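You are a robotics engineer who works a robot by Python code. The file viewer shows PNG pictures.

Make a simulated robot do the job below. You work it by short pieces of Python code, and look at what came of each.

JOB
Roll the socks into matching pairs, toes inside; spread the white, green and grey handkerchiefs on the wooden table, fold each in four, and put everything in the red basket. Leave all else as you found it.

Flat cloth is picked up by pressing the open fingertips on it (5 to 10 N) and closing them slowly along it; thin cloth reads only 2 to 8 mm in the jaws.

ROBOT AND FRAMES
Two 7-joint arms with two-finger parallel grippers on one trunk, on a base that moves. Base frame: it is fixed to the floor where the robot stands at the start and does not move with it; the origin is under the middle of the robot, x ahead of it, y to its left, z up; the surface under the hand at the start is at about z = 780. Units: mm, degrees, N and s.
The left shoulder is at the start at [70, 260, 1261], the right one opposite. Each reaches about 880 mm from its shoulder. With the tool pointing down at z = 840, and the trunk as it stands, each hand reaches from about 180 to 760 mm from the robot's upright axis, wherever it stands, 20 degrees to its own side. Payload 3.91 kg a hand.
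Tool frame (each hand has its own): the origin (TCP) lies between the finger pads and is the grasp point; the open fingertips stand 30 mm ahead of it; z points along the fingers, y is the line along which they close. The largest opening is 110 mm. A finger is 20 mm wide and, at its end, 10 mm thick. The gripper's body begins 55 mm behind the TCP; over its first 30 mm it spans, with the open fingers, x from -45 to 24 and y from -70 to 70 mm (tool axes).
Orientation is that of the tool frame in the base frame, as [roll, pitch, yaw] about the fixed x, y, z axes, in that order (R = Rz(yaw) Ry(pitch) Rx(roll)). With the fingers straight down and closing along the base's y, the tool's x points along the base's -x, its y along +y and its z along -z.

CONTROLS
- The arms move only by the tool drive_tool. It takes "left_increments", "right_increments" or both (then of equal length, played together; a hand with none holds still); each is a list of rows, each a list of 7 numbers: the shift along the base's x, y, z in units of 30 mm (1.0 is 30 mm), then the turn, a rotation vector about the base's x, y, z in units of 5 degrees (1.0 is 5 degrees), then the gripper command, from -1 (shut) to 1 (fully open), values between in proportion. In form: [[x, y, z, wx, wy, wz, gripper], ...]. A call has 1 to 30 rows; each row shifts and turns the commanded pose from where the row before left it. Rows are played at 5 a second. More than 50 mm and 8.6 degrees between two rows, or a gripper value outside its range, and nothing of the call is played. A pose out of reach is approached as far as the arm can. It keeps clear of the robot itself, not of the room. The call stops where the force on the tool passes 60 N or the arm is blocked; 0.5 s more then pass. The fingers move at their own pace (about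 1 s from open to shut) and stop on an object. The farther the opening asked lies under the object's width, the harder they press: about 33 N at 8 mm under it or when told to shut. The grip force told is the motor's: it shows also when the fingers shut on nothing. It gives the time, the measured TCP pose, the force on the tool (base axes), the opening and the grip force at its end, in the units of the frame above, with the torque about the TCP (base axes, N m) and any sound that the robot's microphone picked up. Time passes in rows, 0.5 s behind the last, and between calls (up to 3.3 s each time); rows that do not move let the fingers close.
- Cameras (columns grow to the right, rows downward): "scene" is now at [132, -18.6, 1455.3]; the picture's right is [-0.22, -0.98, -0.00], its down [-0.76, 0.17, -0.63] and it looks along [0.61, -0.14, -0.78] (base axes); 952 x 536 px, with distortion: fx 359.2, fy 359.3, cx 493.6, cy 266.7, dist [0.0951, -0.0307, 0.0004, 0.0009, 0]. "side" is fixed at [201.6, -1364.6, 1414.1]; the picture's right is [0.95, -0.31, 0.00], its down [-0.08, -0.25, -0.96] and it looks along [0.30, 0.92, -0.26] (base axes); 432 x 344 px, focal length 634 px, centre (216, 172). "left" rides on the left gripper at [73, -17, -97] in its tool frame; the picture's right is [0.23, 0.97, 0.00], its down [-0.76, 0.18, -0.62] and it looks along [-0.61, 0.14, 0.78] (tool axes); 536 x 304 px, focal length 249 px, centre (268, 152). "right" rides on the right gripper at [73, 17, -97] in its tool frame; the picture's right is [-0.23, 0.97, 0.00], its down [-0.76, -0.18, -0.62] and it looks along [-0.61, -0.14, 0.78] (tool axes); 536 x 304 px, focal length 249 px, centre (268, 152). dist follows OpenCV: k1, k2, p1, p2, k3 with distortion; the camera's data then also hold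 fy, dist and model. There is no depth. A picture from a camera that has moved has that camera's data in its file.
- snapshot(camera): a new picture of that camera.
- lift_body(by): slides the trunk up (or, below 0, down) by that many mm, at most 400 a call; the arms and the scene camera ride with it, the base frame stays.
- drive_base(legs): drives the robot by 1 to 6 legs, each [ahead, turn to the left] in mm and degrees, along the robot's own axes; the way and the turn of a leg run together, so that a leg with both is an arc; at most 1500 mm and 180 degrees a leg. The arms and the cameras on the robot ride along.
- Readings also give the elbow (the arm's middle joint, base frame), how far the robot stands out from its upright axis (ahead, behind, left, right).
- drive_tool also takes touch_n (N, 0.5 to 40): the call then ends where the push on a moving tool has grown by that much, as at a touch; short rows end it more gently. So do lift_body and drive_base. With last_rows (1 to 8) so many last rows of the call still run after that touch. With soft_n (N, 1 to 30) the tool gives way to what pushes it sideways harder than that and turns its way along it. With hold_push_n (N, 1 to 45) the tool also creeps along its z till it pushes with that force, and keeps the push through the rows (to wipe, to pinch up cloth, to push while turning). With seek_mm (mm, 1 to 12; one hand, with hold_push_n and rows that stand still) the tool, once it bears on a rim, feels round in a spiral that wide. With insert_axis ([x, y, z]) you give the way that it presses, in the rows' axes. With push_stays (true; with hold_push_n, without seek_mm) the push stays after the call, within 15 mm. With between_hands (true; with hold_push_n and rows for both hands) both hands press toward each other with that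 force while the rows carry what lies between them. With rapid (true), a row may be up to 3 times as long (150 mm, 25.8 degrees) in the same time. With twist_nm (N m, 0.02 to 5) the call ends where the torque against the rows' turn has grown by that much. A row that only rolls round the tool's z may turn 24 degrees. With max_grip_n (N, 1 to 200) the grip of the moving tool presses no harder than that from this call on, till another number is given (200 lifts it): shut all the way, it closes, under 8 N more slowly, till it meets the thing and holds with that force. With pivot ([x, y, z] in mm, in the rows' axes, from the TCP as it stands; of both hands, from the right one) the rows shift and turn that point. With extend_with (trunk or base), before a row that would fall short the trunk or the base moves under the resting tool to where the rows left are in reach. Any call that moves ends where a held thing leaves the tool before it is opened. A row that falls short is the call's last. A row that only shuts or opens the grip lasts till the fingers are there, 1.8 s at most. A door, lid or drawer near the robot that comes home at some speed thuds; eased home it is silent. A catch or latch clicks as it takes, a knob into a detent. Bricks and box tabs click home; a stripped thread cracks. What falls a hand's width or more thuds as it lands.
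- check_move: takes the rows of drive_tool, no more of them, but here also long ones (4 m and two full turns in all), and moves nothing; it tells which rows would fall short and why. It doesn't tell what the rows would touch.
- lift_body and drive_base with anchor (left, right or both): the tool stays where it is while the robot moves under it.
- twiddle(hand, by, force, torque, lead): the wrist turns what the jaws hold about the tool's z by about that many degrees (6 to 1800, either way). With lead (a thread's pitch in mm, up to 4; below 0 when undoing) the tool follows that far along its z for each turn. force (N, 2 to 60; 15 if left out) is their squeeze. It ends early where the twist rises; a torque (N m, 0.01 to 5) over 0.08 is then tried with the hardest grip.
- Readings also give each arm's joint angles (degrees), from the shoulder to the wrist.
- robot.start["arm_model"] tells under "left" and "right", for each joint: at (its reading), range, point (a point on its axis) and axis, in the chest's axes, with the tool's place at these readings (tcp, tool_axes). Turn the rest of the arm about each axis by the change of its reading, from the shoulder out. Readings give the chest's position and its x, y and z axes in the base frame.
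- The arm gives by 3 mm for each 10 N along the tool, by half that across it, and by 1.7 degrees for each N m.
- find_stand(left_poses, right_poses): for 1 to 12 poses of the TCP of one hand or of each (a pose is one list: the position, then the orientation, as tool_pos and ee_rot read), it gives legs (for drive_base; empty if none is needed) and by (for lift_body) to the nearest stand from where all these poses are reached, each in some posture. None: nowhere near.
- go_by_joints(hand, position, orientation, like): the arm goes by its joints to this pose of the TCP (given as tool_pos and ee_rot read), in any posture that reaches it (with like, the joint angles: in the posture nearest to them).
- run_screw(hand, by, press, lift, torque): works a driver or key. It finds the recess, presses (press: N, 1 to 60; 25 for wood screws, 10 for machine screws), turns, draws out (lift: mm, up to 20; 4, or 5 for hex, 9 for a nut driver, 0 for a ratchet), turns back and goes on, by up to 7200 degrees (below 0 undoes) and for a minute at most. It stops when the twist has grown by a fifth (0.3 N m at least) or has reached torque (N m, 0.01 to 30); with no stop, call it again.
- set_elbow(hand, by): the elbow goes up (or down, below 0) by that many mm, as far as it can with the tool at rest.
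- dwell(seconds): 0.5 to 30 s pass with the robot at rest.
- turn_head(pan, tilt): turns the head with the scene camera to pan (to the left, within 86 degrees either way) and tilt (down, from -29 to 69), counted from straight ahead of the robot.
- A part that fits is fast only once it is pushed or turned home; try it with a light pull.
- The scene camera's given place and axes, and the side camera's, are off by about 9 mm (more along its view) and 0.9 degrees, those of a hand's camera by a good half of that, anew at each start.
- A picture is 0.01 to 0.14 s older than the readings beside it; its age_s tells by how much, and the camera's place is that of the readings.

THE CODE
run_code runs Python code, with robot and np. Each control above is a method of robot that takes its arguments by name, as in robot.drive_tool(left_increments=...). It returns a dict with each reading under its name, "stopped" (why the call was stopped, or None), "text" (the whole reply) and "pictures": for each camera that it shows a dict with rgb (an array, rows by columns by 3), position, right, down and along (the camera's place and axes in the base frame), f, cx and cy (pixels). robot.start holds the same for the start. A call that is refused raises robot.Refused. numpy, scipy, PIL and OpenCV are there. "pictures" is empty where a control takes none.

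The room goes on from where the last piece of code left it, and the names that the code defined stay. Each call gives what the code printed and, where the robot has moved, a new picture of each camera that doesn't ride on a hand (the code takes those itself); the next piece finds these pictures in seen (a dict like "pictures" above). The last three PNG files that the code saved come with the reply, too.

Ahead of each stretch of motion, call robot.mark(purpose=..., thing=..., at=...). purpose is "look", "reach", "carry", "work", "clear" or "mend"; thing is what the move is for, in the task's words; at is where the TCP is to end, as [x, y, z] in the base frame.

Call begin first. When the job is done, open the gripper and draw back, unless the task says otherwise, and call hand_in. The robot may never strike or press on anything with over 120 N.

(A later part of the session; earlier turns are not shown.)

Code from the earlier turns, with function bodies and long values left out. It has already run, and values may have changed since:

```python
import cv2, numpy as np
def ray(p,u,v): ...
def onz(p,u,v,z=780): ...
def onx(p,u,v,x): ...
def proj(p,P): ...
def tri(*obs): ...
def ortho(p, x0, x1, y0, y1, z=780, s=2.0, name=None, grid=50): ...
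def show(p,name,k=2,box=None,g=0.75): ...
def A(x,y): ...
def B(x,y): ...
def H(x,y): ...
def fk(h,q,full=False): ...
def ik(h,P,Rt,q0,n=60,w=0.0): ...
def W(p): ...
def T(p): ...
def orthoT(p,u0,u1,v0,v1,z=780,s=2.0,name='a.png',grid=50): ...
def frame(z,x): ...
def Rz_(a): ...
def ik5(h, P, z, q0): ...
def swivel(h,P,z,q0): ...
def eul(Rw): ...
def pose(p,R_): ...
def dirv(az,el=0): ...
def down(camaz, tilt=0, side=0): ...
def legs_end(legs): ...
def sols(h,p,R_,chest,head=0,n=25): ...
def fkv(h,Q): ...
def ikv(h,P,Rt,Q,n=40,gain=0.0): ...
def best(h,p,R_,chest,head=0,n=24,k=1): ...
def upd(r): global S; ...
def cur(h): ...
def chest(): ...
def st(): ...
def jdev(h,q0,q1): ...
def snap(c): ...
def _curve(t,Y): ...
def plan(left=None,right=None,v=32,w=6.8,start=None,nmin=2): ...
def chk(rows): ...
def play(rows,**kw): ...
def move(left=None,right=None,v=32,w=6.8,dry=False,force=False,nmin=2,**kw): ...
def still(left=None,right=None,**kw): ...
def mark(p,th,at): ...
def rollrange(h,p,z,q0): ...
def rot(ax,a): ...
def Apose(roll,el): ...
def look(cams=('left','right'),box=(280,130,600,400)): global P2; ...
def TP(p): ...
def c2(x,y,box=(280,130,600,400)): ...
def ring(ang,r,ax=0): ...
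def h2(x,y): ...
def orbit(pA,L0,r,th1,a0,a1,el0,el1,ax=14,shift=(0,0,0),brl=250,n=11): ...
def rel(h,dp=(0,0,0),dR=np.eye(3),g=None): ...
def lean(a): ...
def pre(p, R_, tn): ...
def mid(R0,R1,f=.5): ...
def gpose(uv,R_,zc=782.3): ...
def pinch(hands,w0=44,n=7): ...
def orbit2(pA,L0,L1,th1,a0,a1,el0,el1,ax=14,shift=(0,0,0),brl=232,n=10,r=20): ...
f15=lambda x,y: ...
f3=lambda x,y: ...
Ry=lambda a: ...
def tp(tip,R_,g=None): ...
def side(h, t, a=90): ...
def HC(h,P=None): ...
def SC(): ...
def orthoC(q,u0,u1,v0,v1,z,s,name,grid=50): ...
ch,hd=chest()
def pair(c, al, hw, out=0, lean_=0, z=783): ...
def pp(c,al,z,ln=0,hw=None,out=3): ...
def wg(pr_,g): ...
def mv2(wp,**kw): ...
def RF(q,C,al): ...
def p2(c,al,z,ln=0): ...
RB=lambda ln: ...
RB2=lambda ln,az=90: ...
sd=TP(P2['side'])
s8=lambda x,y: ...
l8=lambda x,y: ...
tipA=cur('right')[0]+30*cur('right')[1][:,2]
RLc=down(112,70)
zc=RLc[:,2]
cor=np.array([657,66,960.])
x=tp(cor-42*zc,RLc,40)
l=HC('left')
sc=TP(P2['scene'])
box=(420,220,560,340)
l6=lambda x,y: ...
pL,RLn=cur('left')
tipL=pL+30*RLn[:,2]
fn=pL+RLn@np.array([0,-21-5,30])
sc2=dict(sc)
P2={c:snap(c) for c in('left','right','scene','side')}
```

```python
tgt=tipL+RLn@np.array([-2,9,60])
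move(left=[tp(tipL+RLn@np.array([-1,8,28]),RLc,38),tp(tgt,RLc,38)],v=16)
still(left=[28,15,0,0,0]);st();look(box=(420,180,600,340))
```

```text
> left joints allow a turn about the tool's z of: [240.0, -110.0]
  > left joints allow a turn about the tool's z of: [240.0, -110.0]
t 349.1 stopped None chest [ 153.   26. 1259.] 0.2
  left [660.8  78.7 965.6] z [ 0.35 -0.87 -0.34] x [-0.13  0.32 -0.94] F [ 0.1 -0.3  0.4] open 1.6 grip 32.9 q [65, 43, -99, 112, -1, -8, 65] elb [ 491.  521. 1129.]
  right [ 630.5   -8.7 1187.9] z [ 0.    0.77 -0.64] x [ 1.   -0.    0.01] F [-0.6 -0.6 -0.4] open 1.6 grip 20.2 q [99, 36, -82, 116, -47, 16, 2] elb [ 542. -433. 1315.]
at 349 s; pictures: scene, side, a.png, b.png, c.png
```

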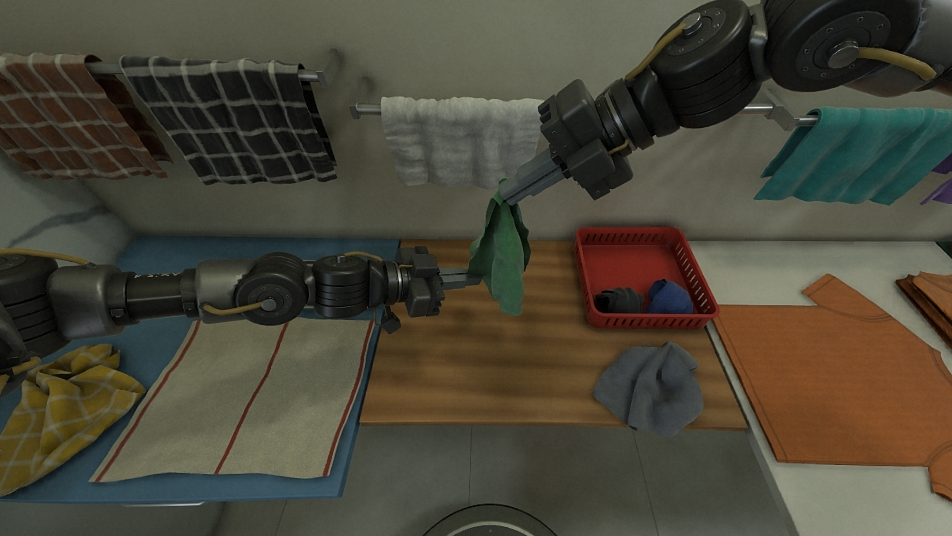

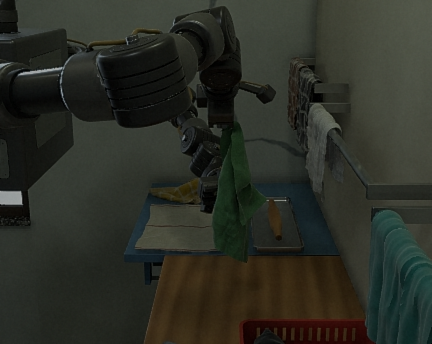

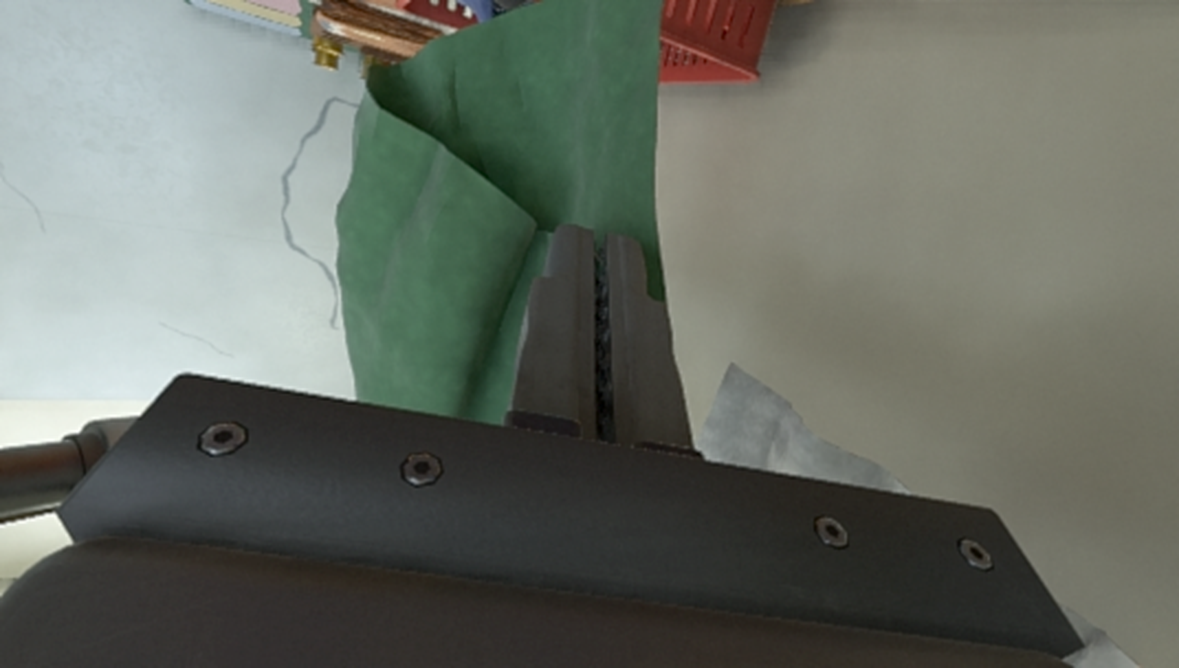

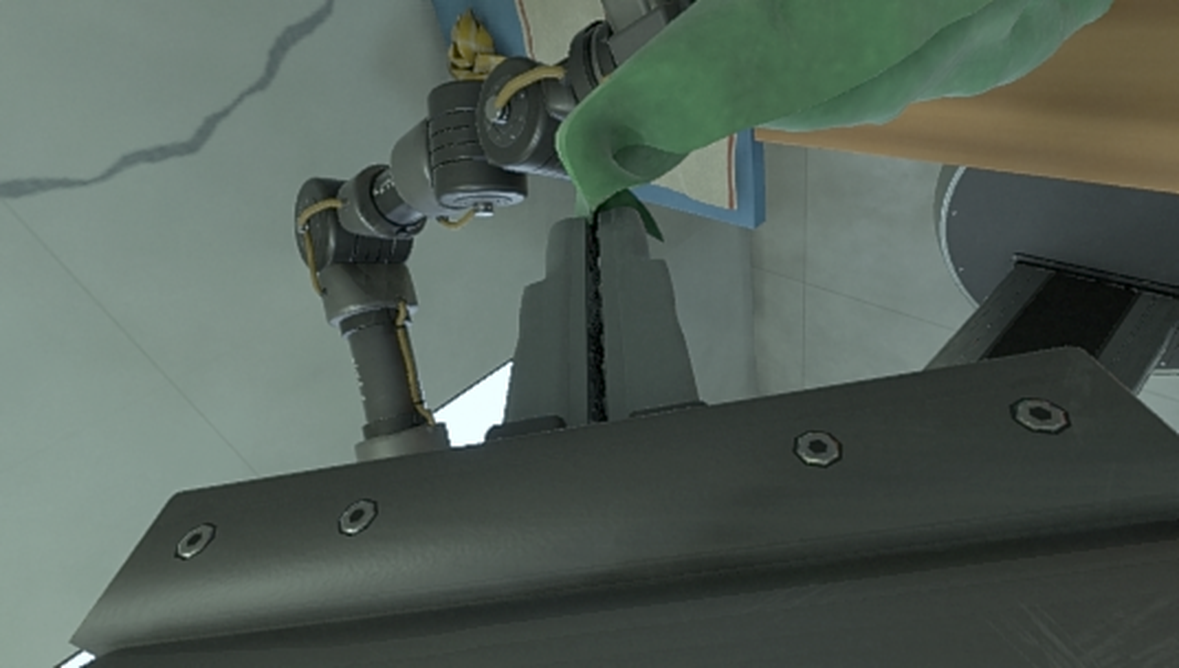

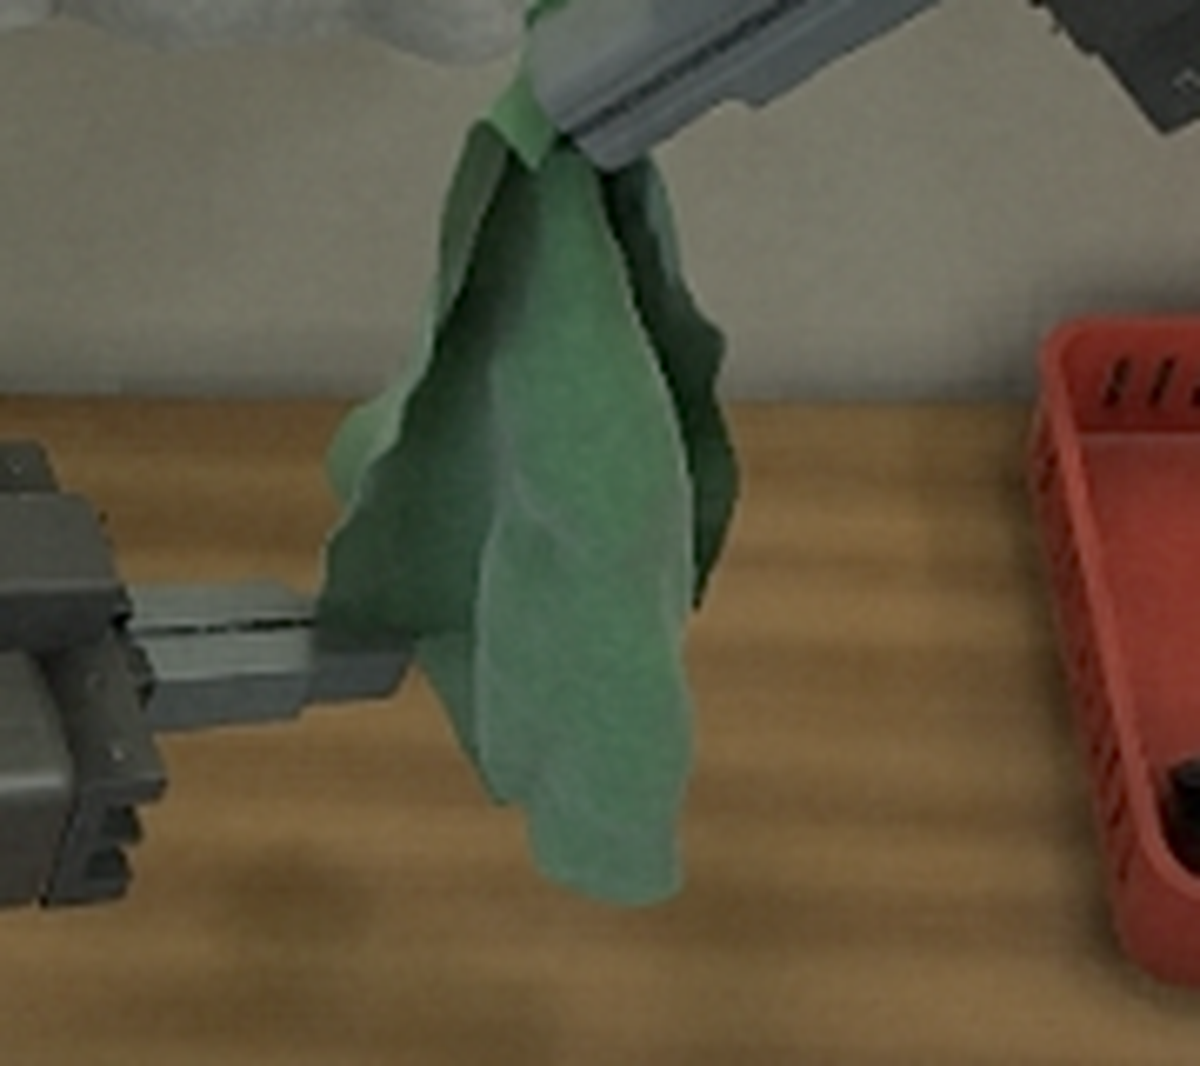

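```python
def tip(h):p,R_=cur(h);return p+30*R_[:,2]
tl,tr_=tip('left'),tip('right');RL0=cur('left')[1];RR0=cur('right')[1]
RLe=Ry(-10)@down(90,2);RRe=side('right',44)
c0=(tl+tr_)/2;d0=(tl-tr_);D0=np.linalg.norm(d0);d0/=D0;c1=np.array([662,50,1085.]);d1=np.array([0,1.,0])
L=[];R=[]
for f in (.25,.5,.75,1):
    ang=np.arccos(d0@d1);d=(np.sin((1-f)*ang)*d0+np.sin(f*ang)*d1)/np.sin(ang);D=D0-12*np.sin(np.pi*f)-6*f;c=c0+(c1-c0)*f
    L.append(tp(c+d*D/2,mid(RL0,RLe,f),0));R.append(tp(c-d*D/2,mid(RR0,RRe,f),0))
print(D0,best('left',*L[-1][:2],ch,hd))
mark('mend','green handkerchief',L[-1][0])
move(left=L,right=R,v=24);st();look(box=(360,140,640,360));show(P2['side'],'b.png',6,(170,130,320,320),g=0.55)
```

```text
220.61985938382716 (24, [126, 17, -119, 114, -59, 14, 94])
  > left joints allow a turn about the tool's z of: [270.0, -80.0]
  > right joints allow a turn about the tool's z of: [190.0, -160.0]
t 351.9 stopped None chest [ 153.   26. 1259.] 0.2
  left [ 656.4  158.7 1115. ] z [ 0.17 -0.04 -0.98] x [ 0.01  1.   -0.03] F [-0.1  0.2 -0.1] open 1.6 grip 33.0 q [118, 21, -107, 113, -71, 12, 91] elb [ 546.  392. 1425.]
  right [ 662.3  -78.8 1107. ] z [ 0.    0.69 -0.72] x [ 1. -0.  0.] F [-0.4 -0.6 -0.3] open 1.6 grip 20.1 q [94, 42, -88, 110, -51, 18, -12] elb [ 526. -462. 1284.]
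at 352 s; pictures: scene, side, a.png, c.png, b.png
```

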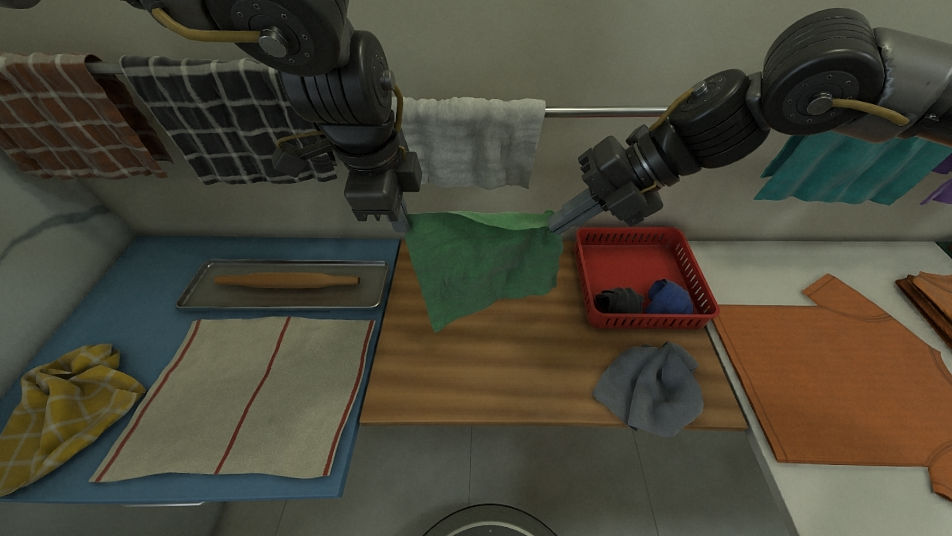

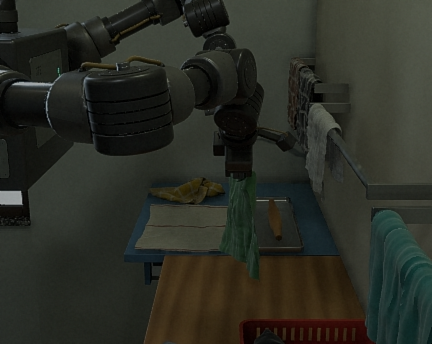

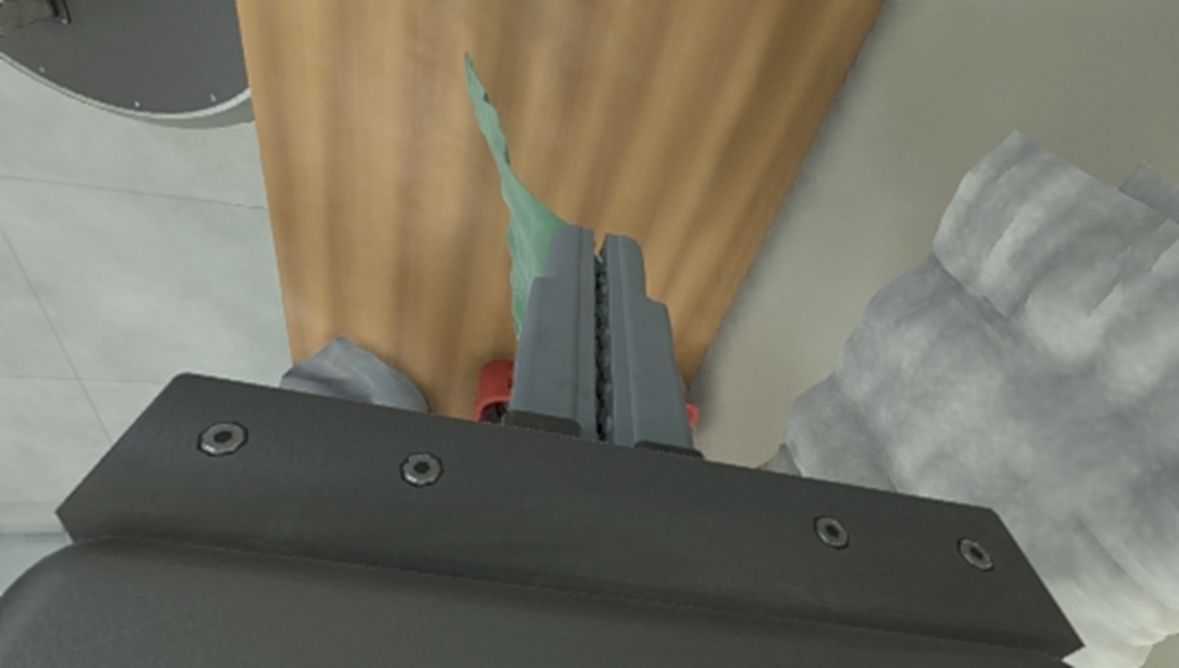

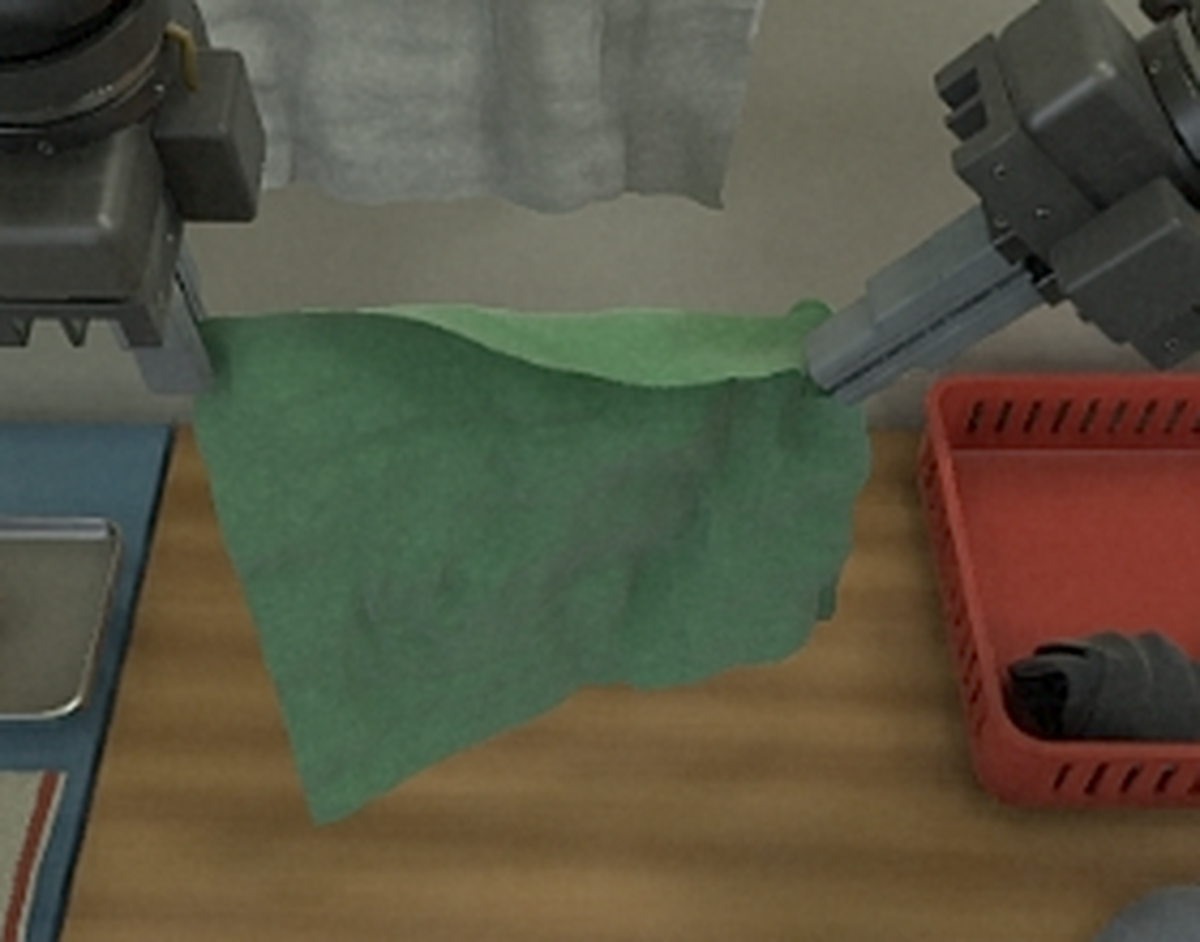

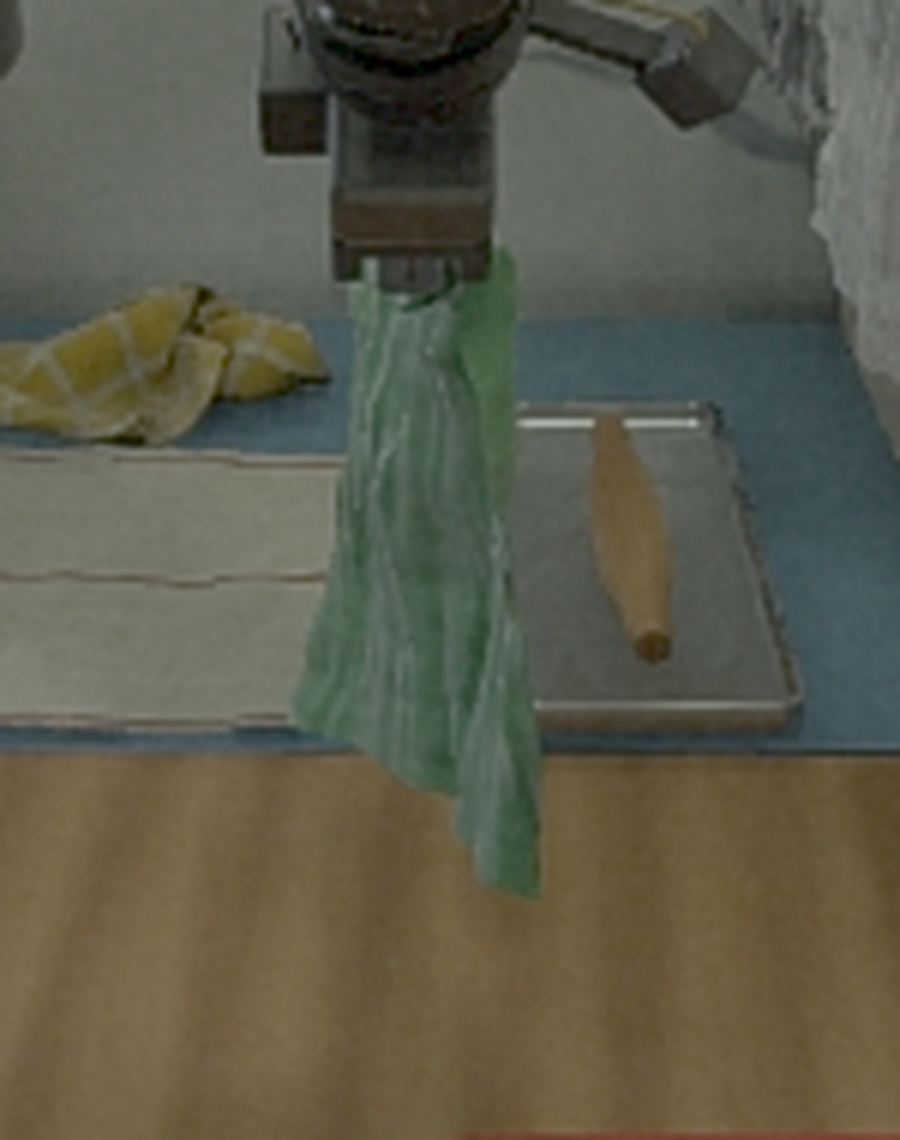

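```python
look(cams=('right','left'),box=(360,140,640,360));show(P2['side'],'b.png',6,(170,130,320,320),g=0.55)
```

```text
at 354 s; pictures: a.png, c.png, b.png
```

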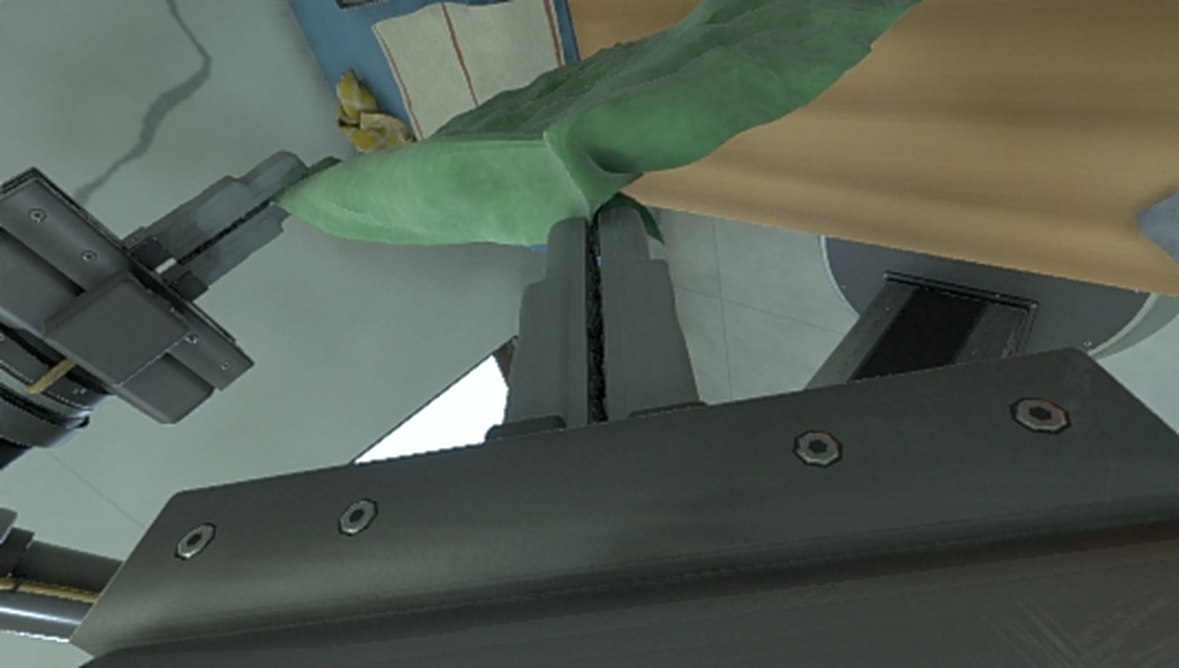

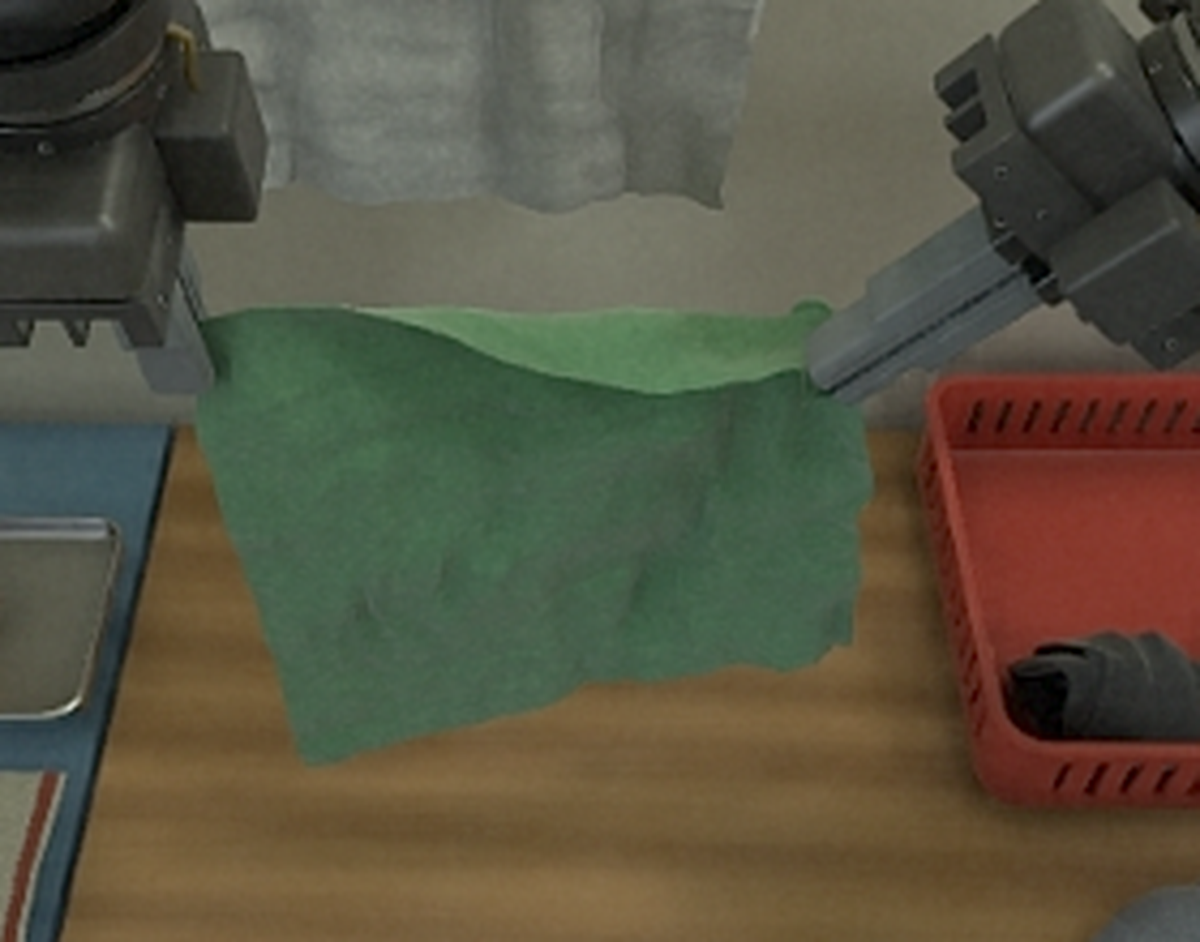

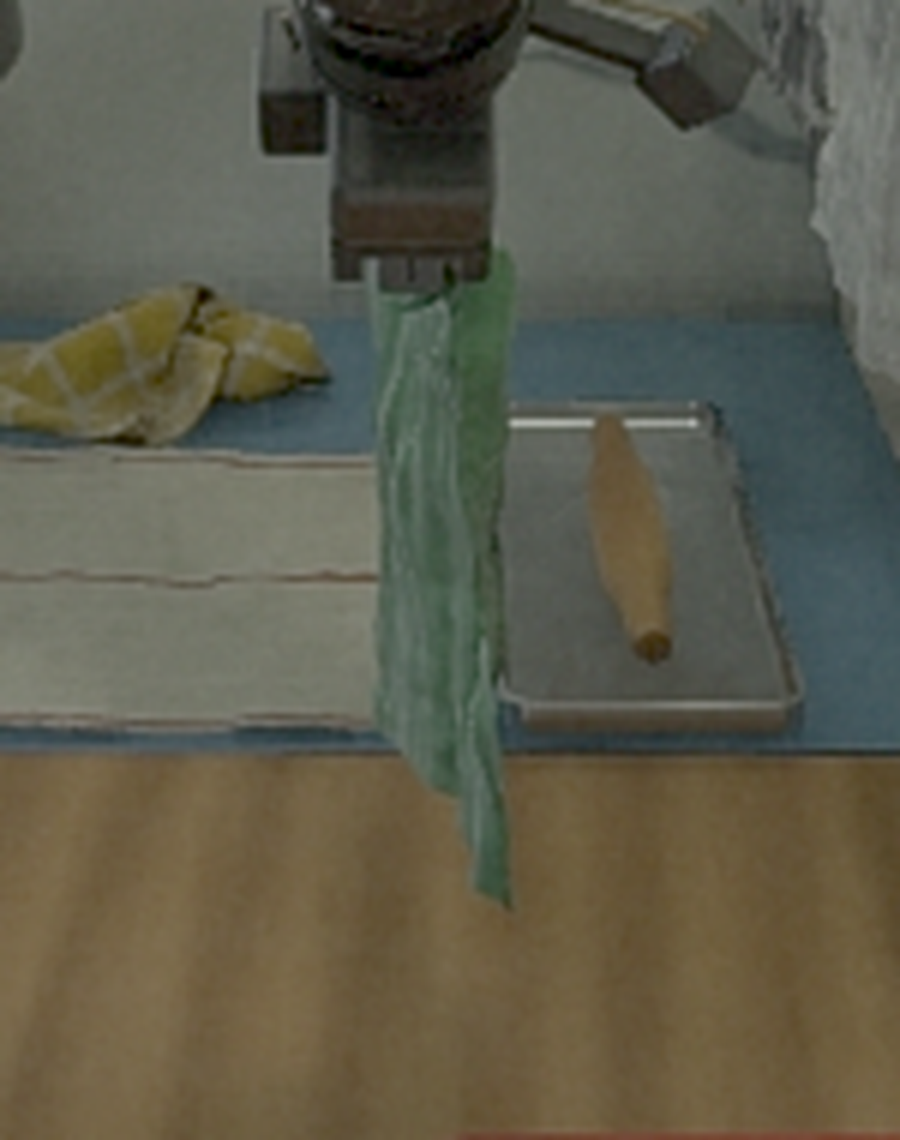

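```python
VC=48;hw=110
path=[(712,1060,43,14),(738,1034,44,20),(732,1000,44,22),(692,950,43,24),(620,880,42,27),(560,828,42,29),(516,797,42,30)]
L=[tp((u-(0 if z>900 else -6),VC+hw,z+(0 if z>900 else -2)),Ry(-ln)@down(90,4),0) for u,z,t,ln in path];R=[tp((u,VC-hw,z),side('right',t),0) for u,z,t,ln in path]
print(best('left',*L[-1][:2],ch,hd))
mark('mend','green handkerchief',L[-1][0])
move(left=L,right=R,v=20);st();look(box=(330,180,680,460))
```

```text
(14, [-3, 18, -32, 130, -43, -91, -12])
  > left joints allow a turn about the tool's z of: [320.0, -20.0]
  > right joints allow a turn about the tool's z of: [210.0, -140.0]
t 359.0 stopped None chest [ 152.   26. 1259.] 0.2
  left [507.3 159.7 820.5] z [ 0.5  -0.07 -0.86] x [ 0.04  1.   -0.06] F [-0.3 -0.1  0.2] open 1.6 grip 33.0 q [81, -10, -146, 129, -80, -62, 153] elb [ 583.  202. 1178.]
  right [515.5 -81.7 819.5] z [-0.    0.67 -0.74] x [1. 0. 0.] F [-0.7 -0.7 -0.2] open 1.6 grip 20.5 q [60, 44, -104, 116, -27, -12, -39] elb [ 473. -475. 1104.]
at 359 s; pictures: scene, side, a.png, b.png, c.png
```

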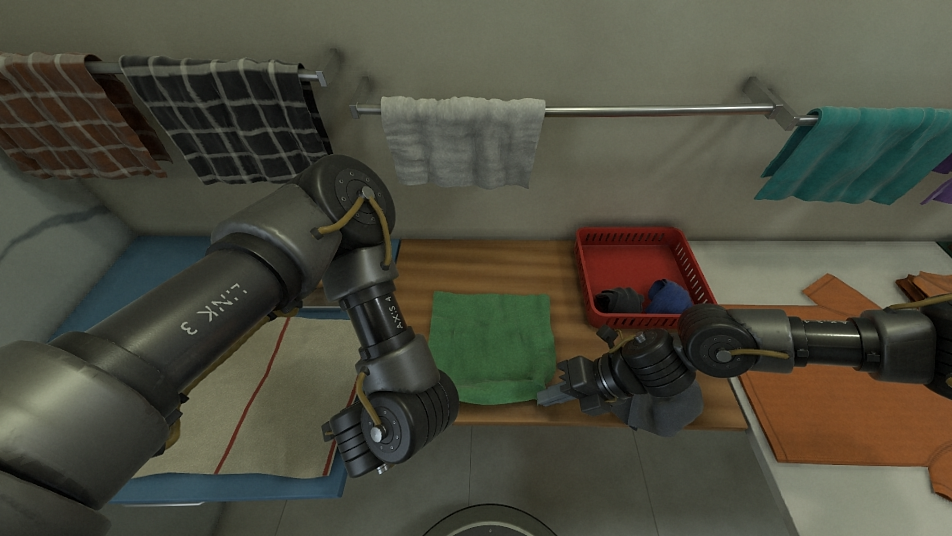

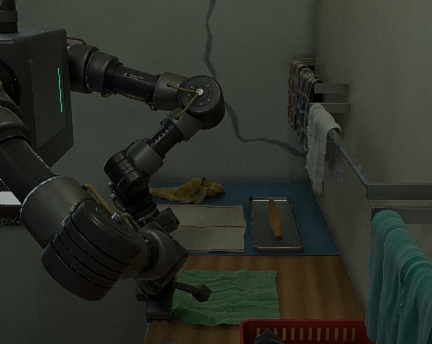

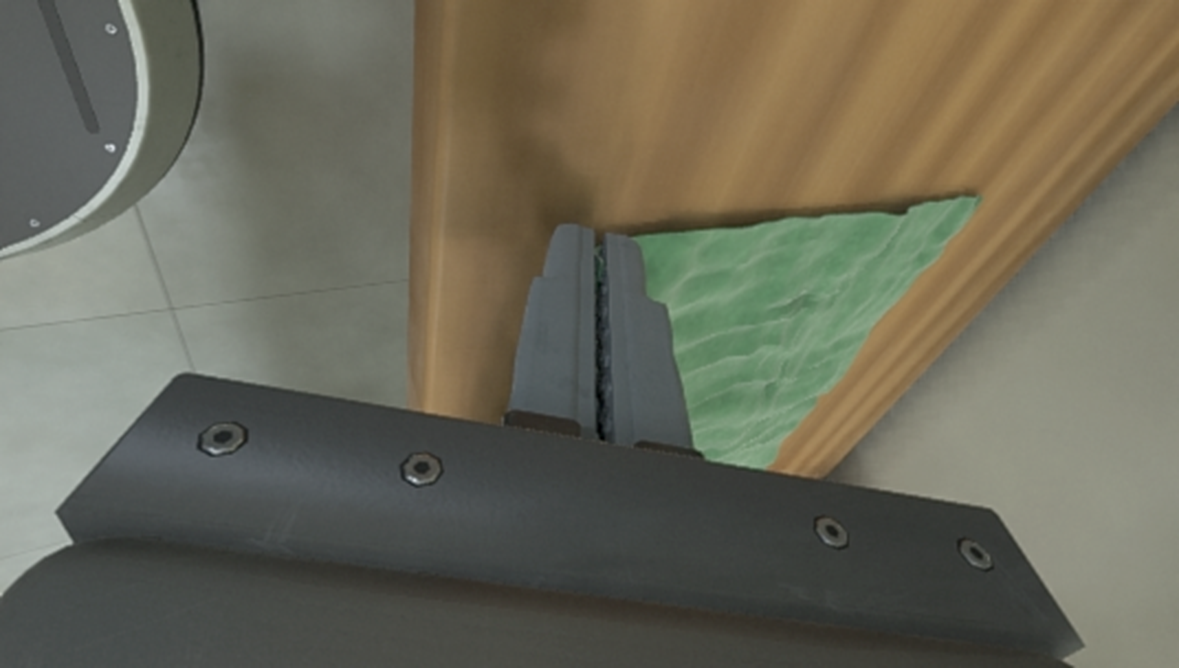

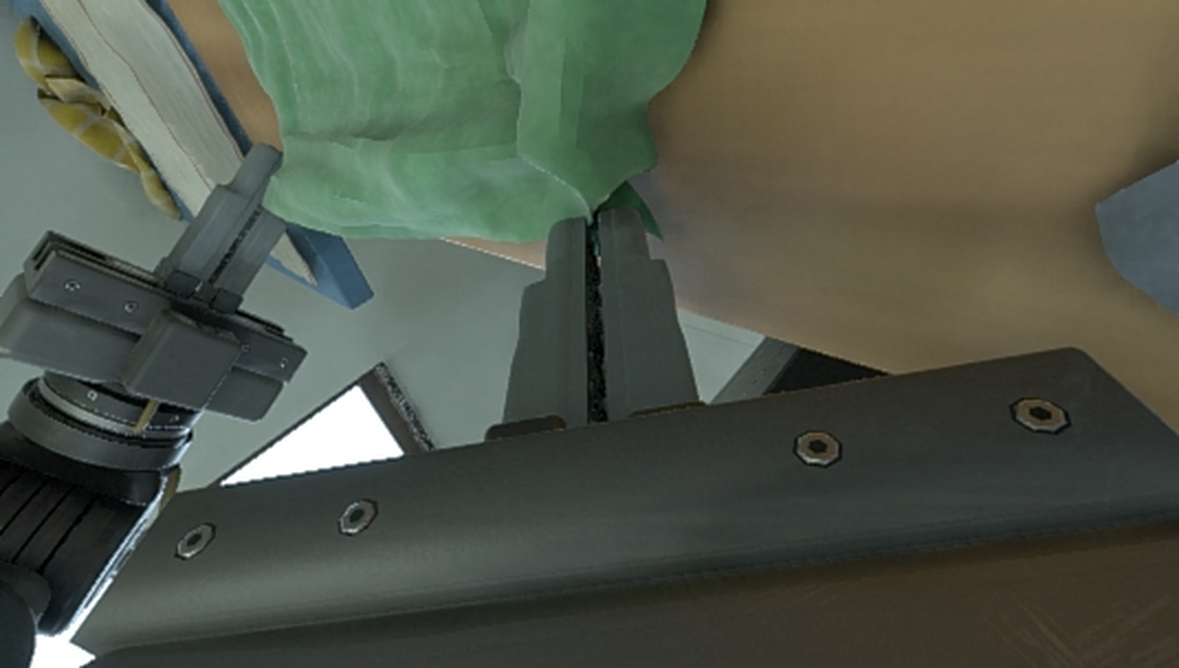

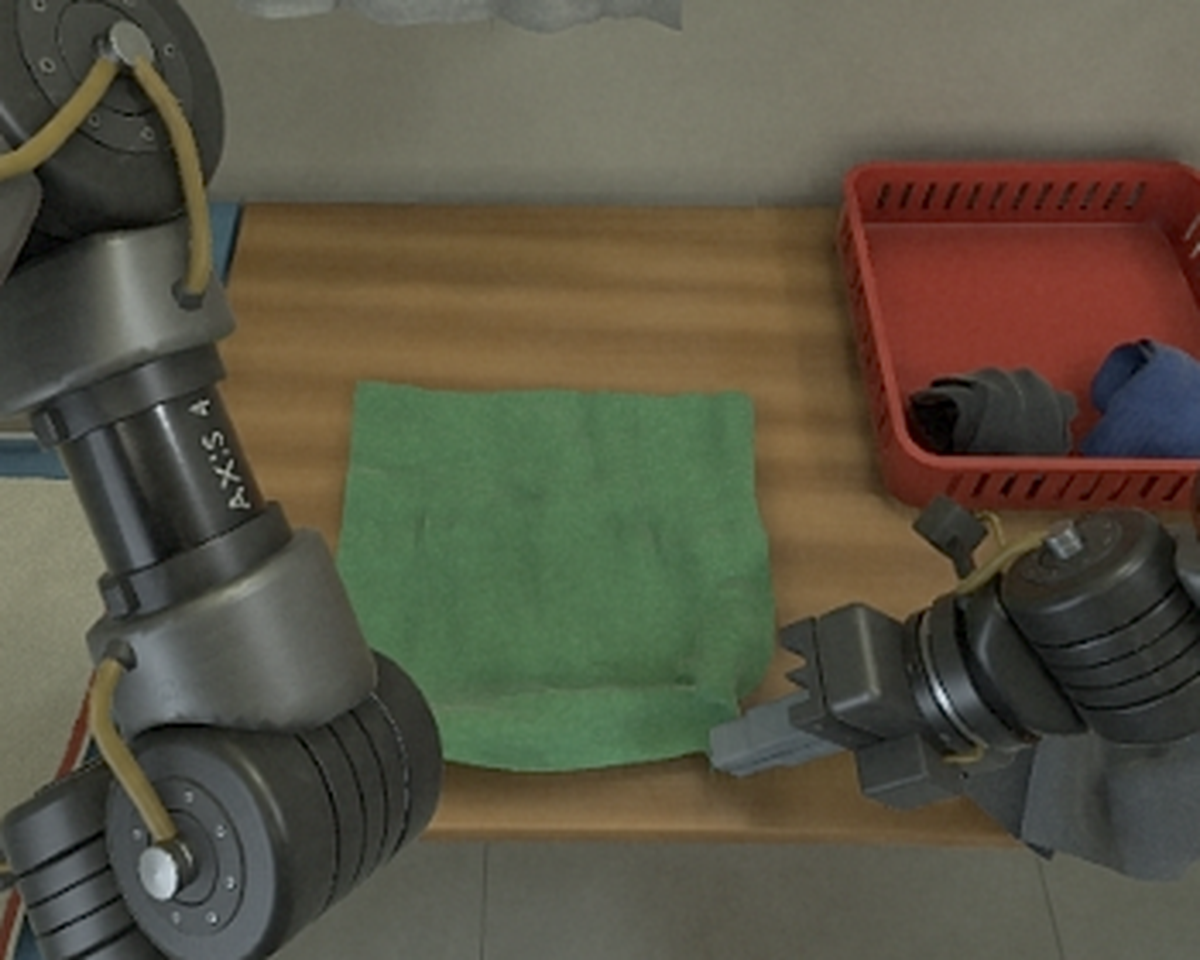

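```python
tl,tr_=tip('left'),tip('right');RL0=cur('left')[1];RR0=cur('right')[1]
LL=lambda ln,o=4:Ry(-ln)@down(90,o)
L=[tp(tl+[-2,1,0],LL(27),6),tp(tl+[-8,2,1],LL(23),22),tp(tl+[-28,4,14],LL(14),30)]
R=[tp(tr_+[-4,-8,0],RR0,6),tp(tr_+[-5,-14,0],RR0,20),tp(tr_+[-5,-42,12],RR0,22)]
mark('clear','green handkerchief',L[-1][0])
move(left=L,right=R,v=9,w=4)
RL1=down(90,8);RR1=down(-90,8)
L=[tp(tl+[-5,10,50],LL(8,6),36),((622,160,885),RL1,40)]
R=[tp(tr_+[25,-50,55],mid(RR0,RR1,.25),32),((622,-85,885),RR1,40)]
mark('reach','green handkerchief',(622,150,812))
move(left=L,right=R,v=28,w=7.5);st();look(box=(330,180,680,460))
orthoC(HC('left'),470,790,-130,200,783,3,'a.png',25);orthoC(HC('right'),470,790,-130,200,783,3,'b.png',25)
```

```text
> left joints allow a turn about the tool's z of: [290.0, -50.0]
  > right joints allow a turn about the tool's z of: [210.0, -130.0]
  > left joints allow a turn about the tool's z of: [260.0, -90.0]
  > right joints allow a turn about the tool's z of: [90.0, -260.0]
t 364.4 stopped None chest [ 153.   26. 1260.] 0.2
  left [622.4 161.4 884.9] z [-0.   -0.14 -0.99] x [-0.    0.99 -0.14] F [-0.3  0.3  0.4] open 38.4 grip 0.0 q [93, 22, -120, 107, -54, -4, 82] elb [ 584.  401. 1262.]
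  right [621.8 -84.  884.9] z [-0.    0.14 -0.99] x [-0.   -0.99 -0.14] F [-0.5 -0.3 -0.4] open 40.0 grip 0.1 q [82, 22, -102, 104, -69, -9, 81] elb [ 582. -345. 1204.]
at 364 s; pictures: scene, side, c.png, a.png, b.png
```

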